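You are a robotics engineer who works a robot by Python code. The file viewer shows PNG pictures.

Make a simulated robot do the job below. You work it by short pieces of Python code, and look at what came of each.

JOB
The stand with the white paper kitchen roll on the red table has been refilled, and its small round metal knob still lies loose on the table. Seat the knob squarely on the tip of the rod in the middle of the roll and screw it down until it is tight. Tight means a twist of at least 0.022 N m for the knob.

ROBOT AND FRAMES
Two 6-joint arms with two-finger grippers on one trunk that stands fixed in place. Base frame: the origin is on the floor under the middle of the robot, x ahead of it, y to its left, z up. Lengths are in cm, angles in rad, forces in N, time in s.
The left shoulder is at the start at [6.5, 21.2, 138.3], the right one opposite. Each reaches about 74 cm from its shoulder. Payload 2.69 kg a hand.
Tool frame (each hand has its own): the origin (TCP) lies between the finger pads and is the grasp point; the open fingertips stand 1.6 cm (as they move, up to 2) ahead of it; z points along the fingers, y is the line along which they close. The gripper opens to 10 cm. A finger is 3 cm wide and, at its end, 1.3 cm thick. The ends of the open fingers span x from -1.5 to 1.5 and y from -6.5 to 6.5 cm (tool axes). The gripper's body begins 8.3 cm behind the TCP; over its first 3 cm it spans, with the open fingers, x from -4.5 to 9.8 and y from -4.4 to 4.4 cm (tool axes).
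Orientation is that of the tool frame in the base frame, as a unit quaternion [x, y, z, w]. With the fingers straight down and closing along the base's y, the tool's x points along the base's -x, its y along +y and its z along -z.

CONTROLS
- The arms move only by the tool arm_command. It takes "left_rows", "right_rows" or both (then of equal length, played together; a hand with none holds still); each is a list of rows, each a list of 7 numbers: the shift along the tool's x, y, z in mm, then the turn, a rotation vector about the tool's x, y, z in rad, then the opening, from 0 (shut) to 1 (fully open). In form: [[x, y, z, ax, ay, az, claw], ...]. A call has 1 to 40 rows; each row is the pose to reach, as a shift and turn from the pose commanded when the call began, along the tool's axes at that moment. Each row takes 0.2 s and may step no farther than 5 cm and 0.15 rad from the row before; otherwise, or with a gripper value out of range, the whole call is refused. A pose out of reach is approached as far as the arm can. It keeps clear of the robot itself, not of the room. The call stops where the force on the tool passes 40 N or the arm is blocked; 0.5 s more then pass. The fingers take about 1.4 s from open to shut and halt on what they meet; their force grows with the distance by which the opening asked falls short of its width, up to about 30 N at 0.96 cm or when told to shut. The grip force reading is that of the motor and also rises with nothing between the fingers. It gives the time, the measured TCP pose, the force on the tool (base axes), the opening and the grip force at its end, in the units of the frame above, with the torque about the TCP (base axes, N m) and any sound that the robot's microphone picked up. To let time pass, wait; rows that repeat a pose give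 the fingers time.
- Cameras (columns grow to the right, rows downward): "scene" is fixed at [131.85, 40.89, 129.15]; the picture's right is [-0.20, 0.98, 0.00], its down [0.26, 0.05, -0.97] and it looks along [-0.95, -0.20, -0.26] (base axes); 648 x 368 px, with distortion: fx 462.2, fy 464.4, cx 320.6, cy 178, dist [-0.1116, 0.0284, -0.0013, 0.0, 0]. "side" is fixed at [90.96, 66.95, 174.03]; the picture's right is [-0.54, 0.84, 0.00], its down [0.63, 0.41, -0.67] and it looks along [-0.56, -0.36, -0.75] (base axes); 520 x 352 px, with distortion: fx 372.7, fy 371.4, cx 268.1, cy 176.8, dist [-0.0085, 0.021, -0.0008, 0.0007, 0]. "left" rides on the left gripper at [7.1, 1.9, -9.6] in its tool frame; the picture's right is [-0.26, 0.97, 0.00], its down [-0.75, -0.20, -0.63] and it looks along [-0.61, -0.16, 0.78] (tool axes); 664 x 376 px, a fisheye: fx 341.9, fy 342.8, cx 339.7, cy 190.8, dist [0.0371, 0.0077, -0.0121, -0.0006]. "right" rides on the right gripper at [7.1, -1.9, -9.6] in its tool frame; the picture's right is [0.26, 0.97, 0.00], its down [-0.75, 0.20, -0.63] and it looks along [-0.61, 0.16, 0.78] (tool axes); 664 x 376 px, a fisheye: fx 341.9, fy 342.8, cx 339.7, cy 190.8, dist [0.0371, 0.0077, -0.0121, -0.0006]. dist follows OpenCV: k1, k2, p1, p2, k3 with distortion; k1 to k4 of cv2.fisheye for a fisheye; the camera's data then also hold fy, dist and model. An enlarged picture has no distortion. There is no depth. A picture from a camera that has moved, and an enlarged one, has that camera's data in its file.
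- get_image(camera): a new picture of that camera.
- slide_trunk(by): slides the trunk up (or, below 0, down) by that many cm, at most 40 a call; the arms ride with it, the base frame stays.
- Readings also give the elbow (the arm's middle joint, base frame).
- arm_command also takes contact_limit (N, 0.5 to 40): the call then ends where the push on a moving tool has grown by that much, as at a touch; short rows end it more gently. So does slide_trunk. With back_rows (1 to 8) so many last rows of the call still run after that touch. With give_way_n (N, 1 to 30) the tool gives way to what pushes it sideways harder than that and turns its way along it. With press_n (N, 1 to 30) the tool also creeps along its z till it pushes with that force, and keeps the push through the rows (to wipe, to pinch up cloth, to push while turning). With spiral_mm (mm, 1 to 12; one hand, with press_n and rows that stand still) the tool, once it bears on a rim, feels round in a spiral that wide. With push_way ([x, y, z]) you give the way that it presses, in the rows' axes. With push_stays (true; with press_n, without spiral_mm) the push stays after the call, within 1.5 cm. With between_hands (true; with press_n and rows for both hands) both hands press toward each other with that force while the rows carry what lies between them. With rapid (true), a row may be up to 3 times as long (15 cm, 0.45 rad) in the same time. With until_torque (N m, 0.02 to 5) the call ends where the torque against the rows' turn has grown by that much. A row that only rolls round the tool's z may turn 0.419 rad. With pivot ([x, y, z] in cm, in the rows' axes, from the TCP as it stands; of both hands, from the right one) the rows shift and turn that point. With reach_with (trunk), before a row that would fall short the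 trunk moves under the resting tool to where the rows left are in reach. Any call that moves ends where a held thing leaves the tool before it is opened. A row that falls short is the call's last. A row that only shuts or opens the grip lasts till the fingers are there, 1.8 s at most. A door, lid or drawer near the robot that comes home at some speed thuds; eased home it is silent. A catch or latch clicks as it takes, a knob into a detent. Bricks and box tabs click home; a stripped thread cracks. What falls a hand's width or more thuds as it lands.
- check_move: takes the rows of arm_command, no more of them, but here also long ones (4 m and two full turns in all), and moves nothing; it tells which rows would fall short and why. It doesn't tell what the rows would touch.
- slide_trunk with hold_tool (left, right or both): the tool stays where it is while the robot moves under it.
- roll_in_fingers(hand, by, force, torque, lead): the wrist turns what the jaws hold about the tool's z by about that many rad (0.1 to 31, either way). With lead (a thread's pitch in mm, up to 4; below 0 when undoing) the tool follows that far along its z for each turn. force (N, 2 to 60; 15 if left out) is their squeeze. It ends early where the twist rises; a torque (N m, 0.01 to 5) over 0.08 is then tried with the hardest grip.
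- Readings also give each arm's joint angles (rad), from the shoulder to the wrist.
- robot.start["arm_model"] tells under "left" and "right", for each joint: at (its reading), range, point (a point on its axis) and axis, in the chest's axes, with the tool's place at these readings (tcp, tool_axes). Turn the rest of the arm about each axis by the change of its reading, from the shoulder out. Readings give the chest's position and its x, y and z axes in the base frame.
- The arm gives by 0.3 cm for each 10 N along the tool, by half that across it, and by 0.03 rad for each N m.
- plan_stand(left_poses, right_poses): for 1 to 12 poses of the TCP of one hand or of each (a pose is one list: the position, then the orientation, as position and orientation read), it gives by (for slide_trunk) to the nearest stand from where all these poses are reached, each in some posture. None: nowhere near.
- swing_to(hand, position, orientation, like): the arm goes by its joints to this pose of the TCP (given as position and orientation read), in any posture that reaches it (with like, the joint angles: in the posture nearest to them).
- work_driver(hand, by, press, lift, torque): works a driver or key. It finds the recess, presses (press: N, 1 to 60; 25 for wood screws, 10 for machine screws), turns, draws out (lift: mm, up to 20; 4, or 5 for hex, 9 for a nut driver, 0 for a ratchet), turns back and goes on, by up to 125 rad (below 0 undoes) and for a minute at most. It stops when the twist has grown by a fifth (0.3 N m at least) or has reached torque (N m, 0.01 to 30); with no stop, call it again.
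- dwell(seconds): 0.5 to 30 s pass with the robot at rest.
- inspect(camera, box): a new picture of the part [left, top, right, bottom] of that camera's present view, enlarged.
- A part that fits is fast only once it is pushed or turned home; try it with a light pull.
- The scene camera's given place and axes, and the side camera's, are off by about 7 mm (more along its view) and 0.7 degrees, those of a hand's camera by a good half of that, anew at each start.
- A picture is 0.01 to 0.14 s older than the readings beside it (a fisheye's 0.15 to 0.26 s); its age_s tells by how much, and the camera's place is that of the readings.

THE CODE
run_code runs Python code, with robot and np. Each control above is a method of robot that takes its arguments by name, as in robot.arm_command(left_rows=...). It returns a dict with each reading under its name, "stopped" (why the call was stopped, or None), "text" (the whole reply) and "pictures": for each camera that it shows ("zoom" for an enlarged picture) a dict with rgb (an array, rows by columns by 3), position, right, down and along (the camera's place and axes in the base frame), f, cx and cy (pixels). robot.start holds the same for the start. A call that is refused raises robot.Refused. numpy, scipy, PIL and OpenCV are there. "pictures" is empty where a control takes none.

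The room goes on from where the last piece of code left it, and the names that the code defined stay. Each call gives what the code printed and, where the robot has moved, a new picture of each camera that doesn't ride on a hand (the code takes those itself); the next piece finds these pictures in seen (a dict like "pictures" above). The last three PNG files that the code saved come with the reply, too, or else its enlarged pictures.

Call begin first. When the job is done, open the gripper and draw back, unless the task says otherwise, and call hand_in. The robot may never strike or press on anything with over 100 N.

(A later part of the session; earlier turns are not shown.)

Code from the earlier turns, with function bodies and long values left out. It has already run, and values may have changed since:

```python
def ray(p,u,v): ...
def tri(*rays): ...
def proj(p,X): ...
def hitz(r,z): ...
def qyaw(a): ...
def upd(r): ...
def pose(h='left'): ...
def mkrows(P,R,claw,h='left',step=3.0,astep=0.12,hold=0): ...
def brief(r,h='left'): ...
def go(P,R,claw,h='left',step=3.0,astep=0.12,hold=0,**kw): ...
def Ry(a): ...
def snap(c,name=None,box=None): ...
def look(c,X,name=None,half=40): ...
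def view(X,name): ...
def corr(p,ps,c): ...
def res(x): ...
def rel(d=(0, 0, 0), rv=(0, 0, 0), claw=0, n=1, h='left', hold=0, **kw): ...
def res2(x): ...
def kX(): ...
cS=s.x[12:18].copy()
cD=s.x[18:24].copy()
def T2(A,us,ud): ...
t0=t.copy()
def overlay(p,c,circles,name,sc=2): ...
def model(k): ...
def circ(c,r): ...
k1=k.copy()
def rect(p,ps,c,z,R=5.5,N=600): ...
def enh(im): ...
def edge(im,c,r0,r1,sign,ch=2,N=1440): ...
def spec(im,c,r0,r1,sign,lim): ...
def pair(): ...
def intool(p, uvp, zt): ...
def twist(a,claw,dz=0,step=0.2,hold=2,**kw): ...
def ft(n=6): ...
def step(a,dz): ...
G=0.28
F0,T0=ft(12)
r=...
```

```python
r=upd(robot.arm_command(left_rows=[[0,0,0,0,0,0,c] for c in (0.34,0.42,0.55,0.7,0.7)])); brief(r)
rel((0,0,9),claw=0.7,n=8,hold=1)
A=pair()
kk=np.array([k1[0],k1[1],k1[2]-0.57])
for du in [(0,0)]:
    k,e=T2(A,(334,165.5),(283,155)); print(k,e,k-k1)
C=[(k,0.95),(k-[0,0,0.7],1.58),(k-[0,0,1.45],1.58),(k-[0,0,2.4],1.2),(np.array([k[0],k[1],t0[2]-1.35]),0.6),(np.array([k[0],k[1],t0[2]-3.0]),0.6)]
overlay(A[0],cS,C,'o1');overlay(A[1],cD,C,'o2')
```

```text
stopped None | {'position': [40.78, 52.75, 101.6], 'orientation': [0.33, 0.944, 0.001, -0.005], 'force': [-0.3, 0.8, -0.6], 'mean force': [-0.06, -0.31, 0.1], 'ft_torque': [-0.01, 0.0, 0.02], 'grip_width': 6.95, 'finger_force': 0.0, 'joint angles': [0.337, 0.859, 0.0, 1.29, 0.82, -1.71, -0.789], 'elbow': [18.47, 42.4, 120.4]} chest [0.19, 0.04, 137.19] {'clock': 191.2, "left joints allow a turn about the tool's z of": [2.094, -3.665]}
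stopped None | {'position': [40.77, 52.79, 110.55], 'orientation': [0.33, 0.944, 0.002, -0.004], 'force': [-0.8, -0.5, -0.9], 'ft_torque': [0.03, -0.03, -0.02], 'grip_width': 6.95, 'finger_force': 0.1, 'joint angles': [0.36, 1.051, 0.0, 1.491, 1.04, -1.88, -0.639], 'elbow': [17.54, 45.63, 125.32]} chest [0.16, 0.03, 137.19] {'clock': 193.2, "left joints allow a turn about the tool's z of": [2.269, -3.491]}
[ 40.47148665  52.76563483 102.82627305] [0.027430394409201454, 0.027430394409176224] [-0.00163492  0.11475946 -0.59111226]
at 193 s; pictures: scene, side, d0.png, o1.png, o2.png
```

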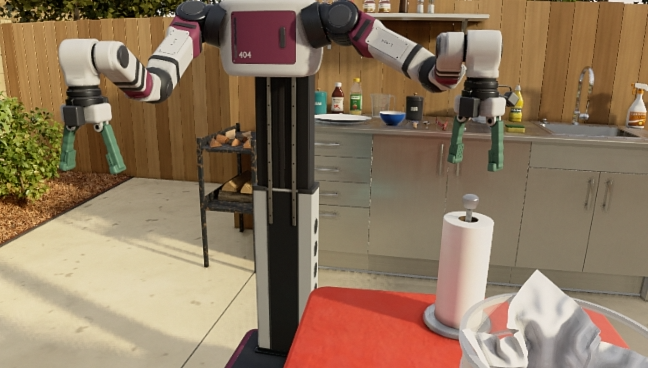

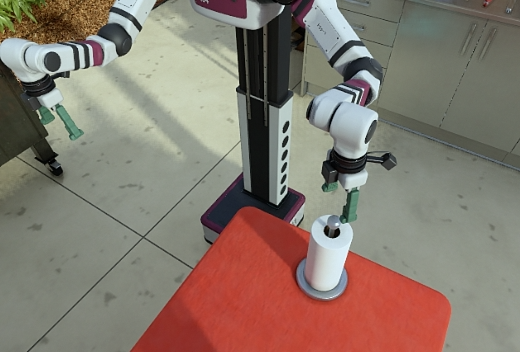

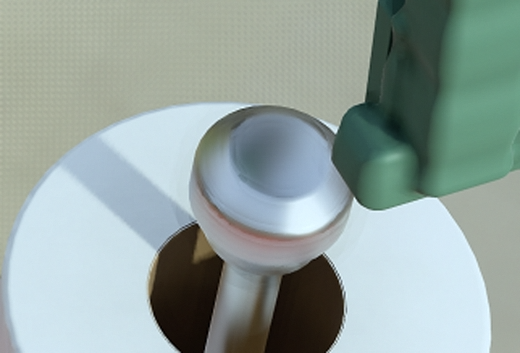

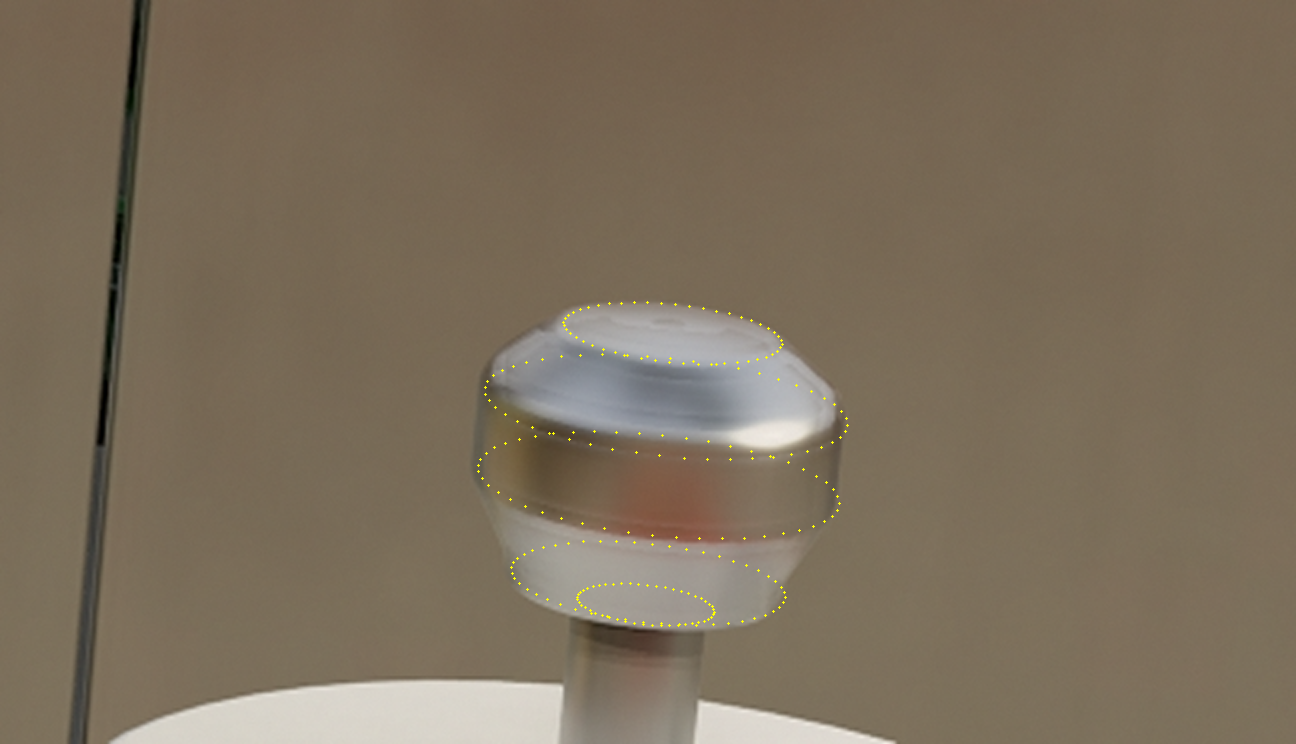

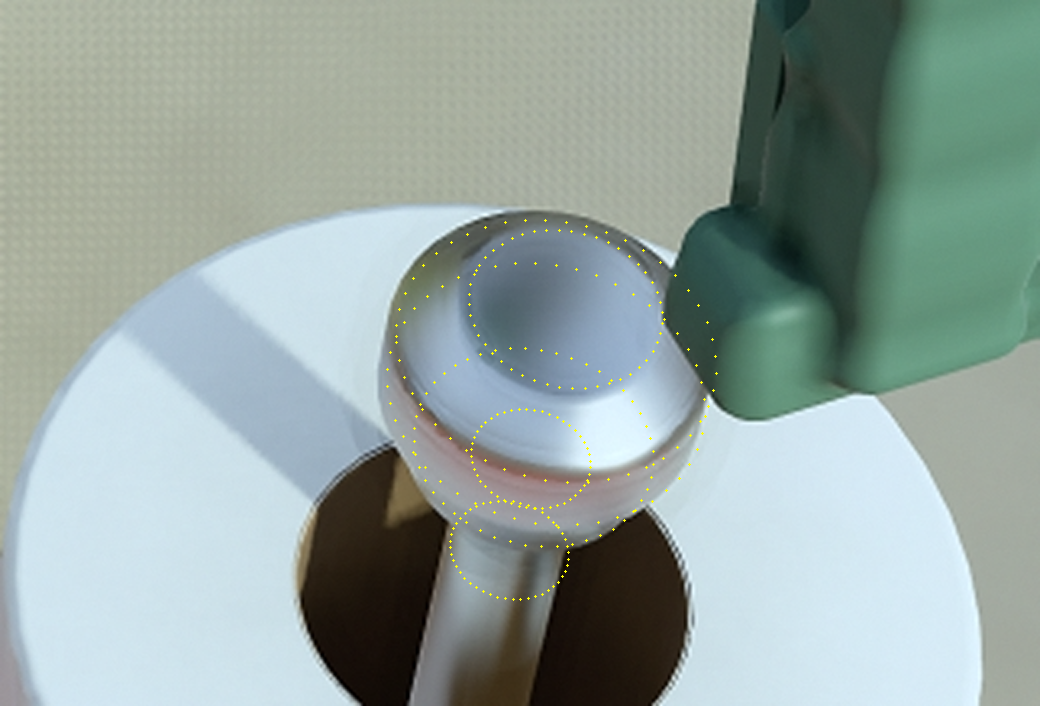

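```python
rows=mkrows([30,64,120],Ry(0),1); print(robot.check_move(left_rows=rows)['text'])
go([38,56,116],Ry(0),1)
go([27,67,123],Ry(0),1,hold=1)
r=upd(robot.dwell(seconds=2))
B=(snap('scene','s0',[410,180,530,345]),snap('side','d0',[280,195,380,310]))
A=(snap('scene','s1',[456,180,484,214]),)
```

```text
every row is in reach
stopped None | {'position': [37.81, 56.11, 116.05], 'orientation': [0.0, 1.0, 0.0, 0.001], 'force': [-0.8, -0.1, -0.1], 'ft_torque': [-0.01, 0.0, -0.01], 'grip_width': 9.97, 'finger_force': 0.1, 'joint angles': [0.298, 1.3, 0.0, 1.513, 1.297, -1.84, 0.033], 'elbow': [14.31, 48.42, 131.13]} chest [0.16, 0.05, 137.19] {'clock': 194.8, "left joints allow a turn about the tool's z of": [2.967, -2.967]}
stopped None | {'position': [27.08, 66.93, 122.83], 'orientation': [0.002, 1.0, 0.001, 0.0], 'force': [0.1, 0.2, 0.1], 'ft_torque': [0.0, -0.03, -0.03], 'grip_width': 9.97, 'finger_force': 0.1, 'joint angles': [-0.131, 1.796, 0.0, 1.162, 1.827, -1.543, -0.44], 'elbow': [9.51, 49.44, 143.16]} chest [0.21, 0.05, 137.19] {'clock': 196.6, "left joints allow a turn about the tool's z of": [2.443, -3.316]}
at 199 s; pictures: scene, side, s0.png, d0.png, s1.png
```

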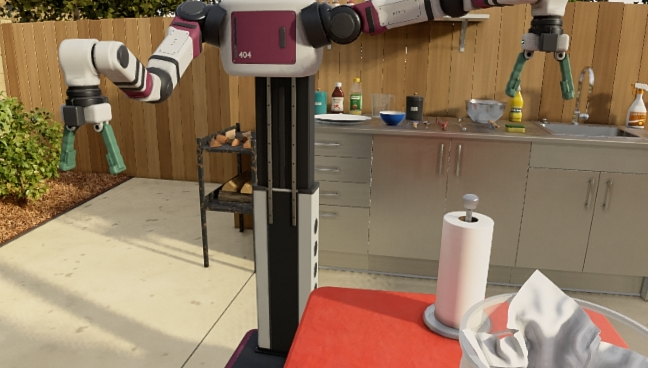

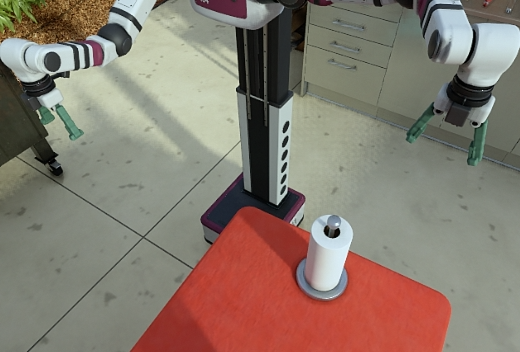

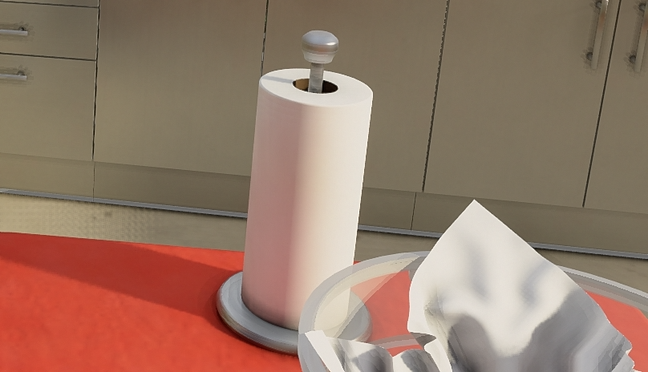

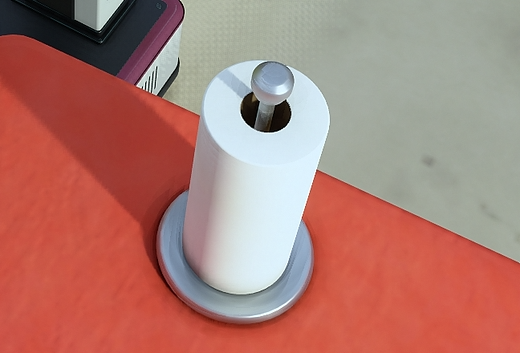

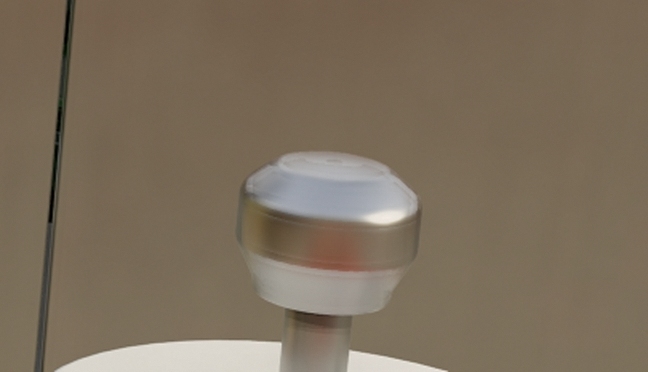

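Request:
hand_in()

```text
Handed in.
```

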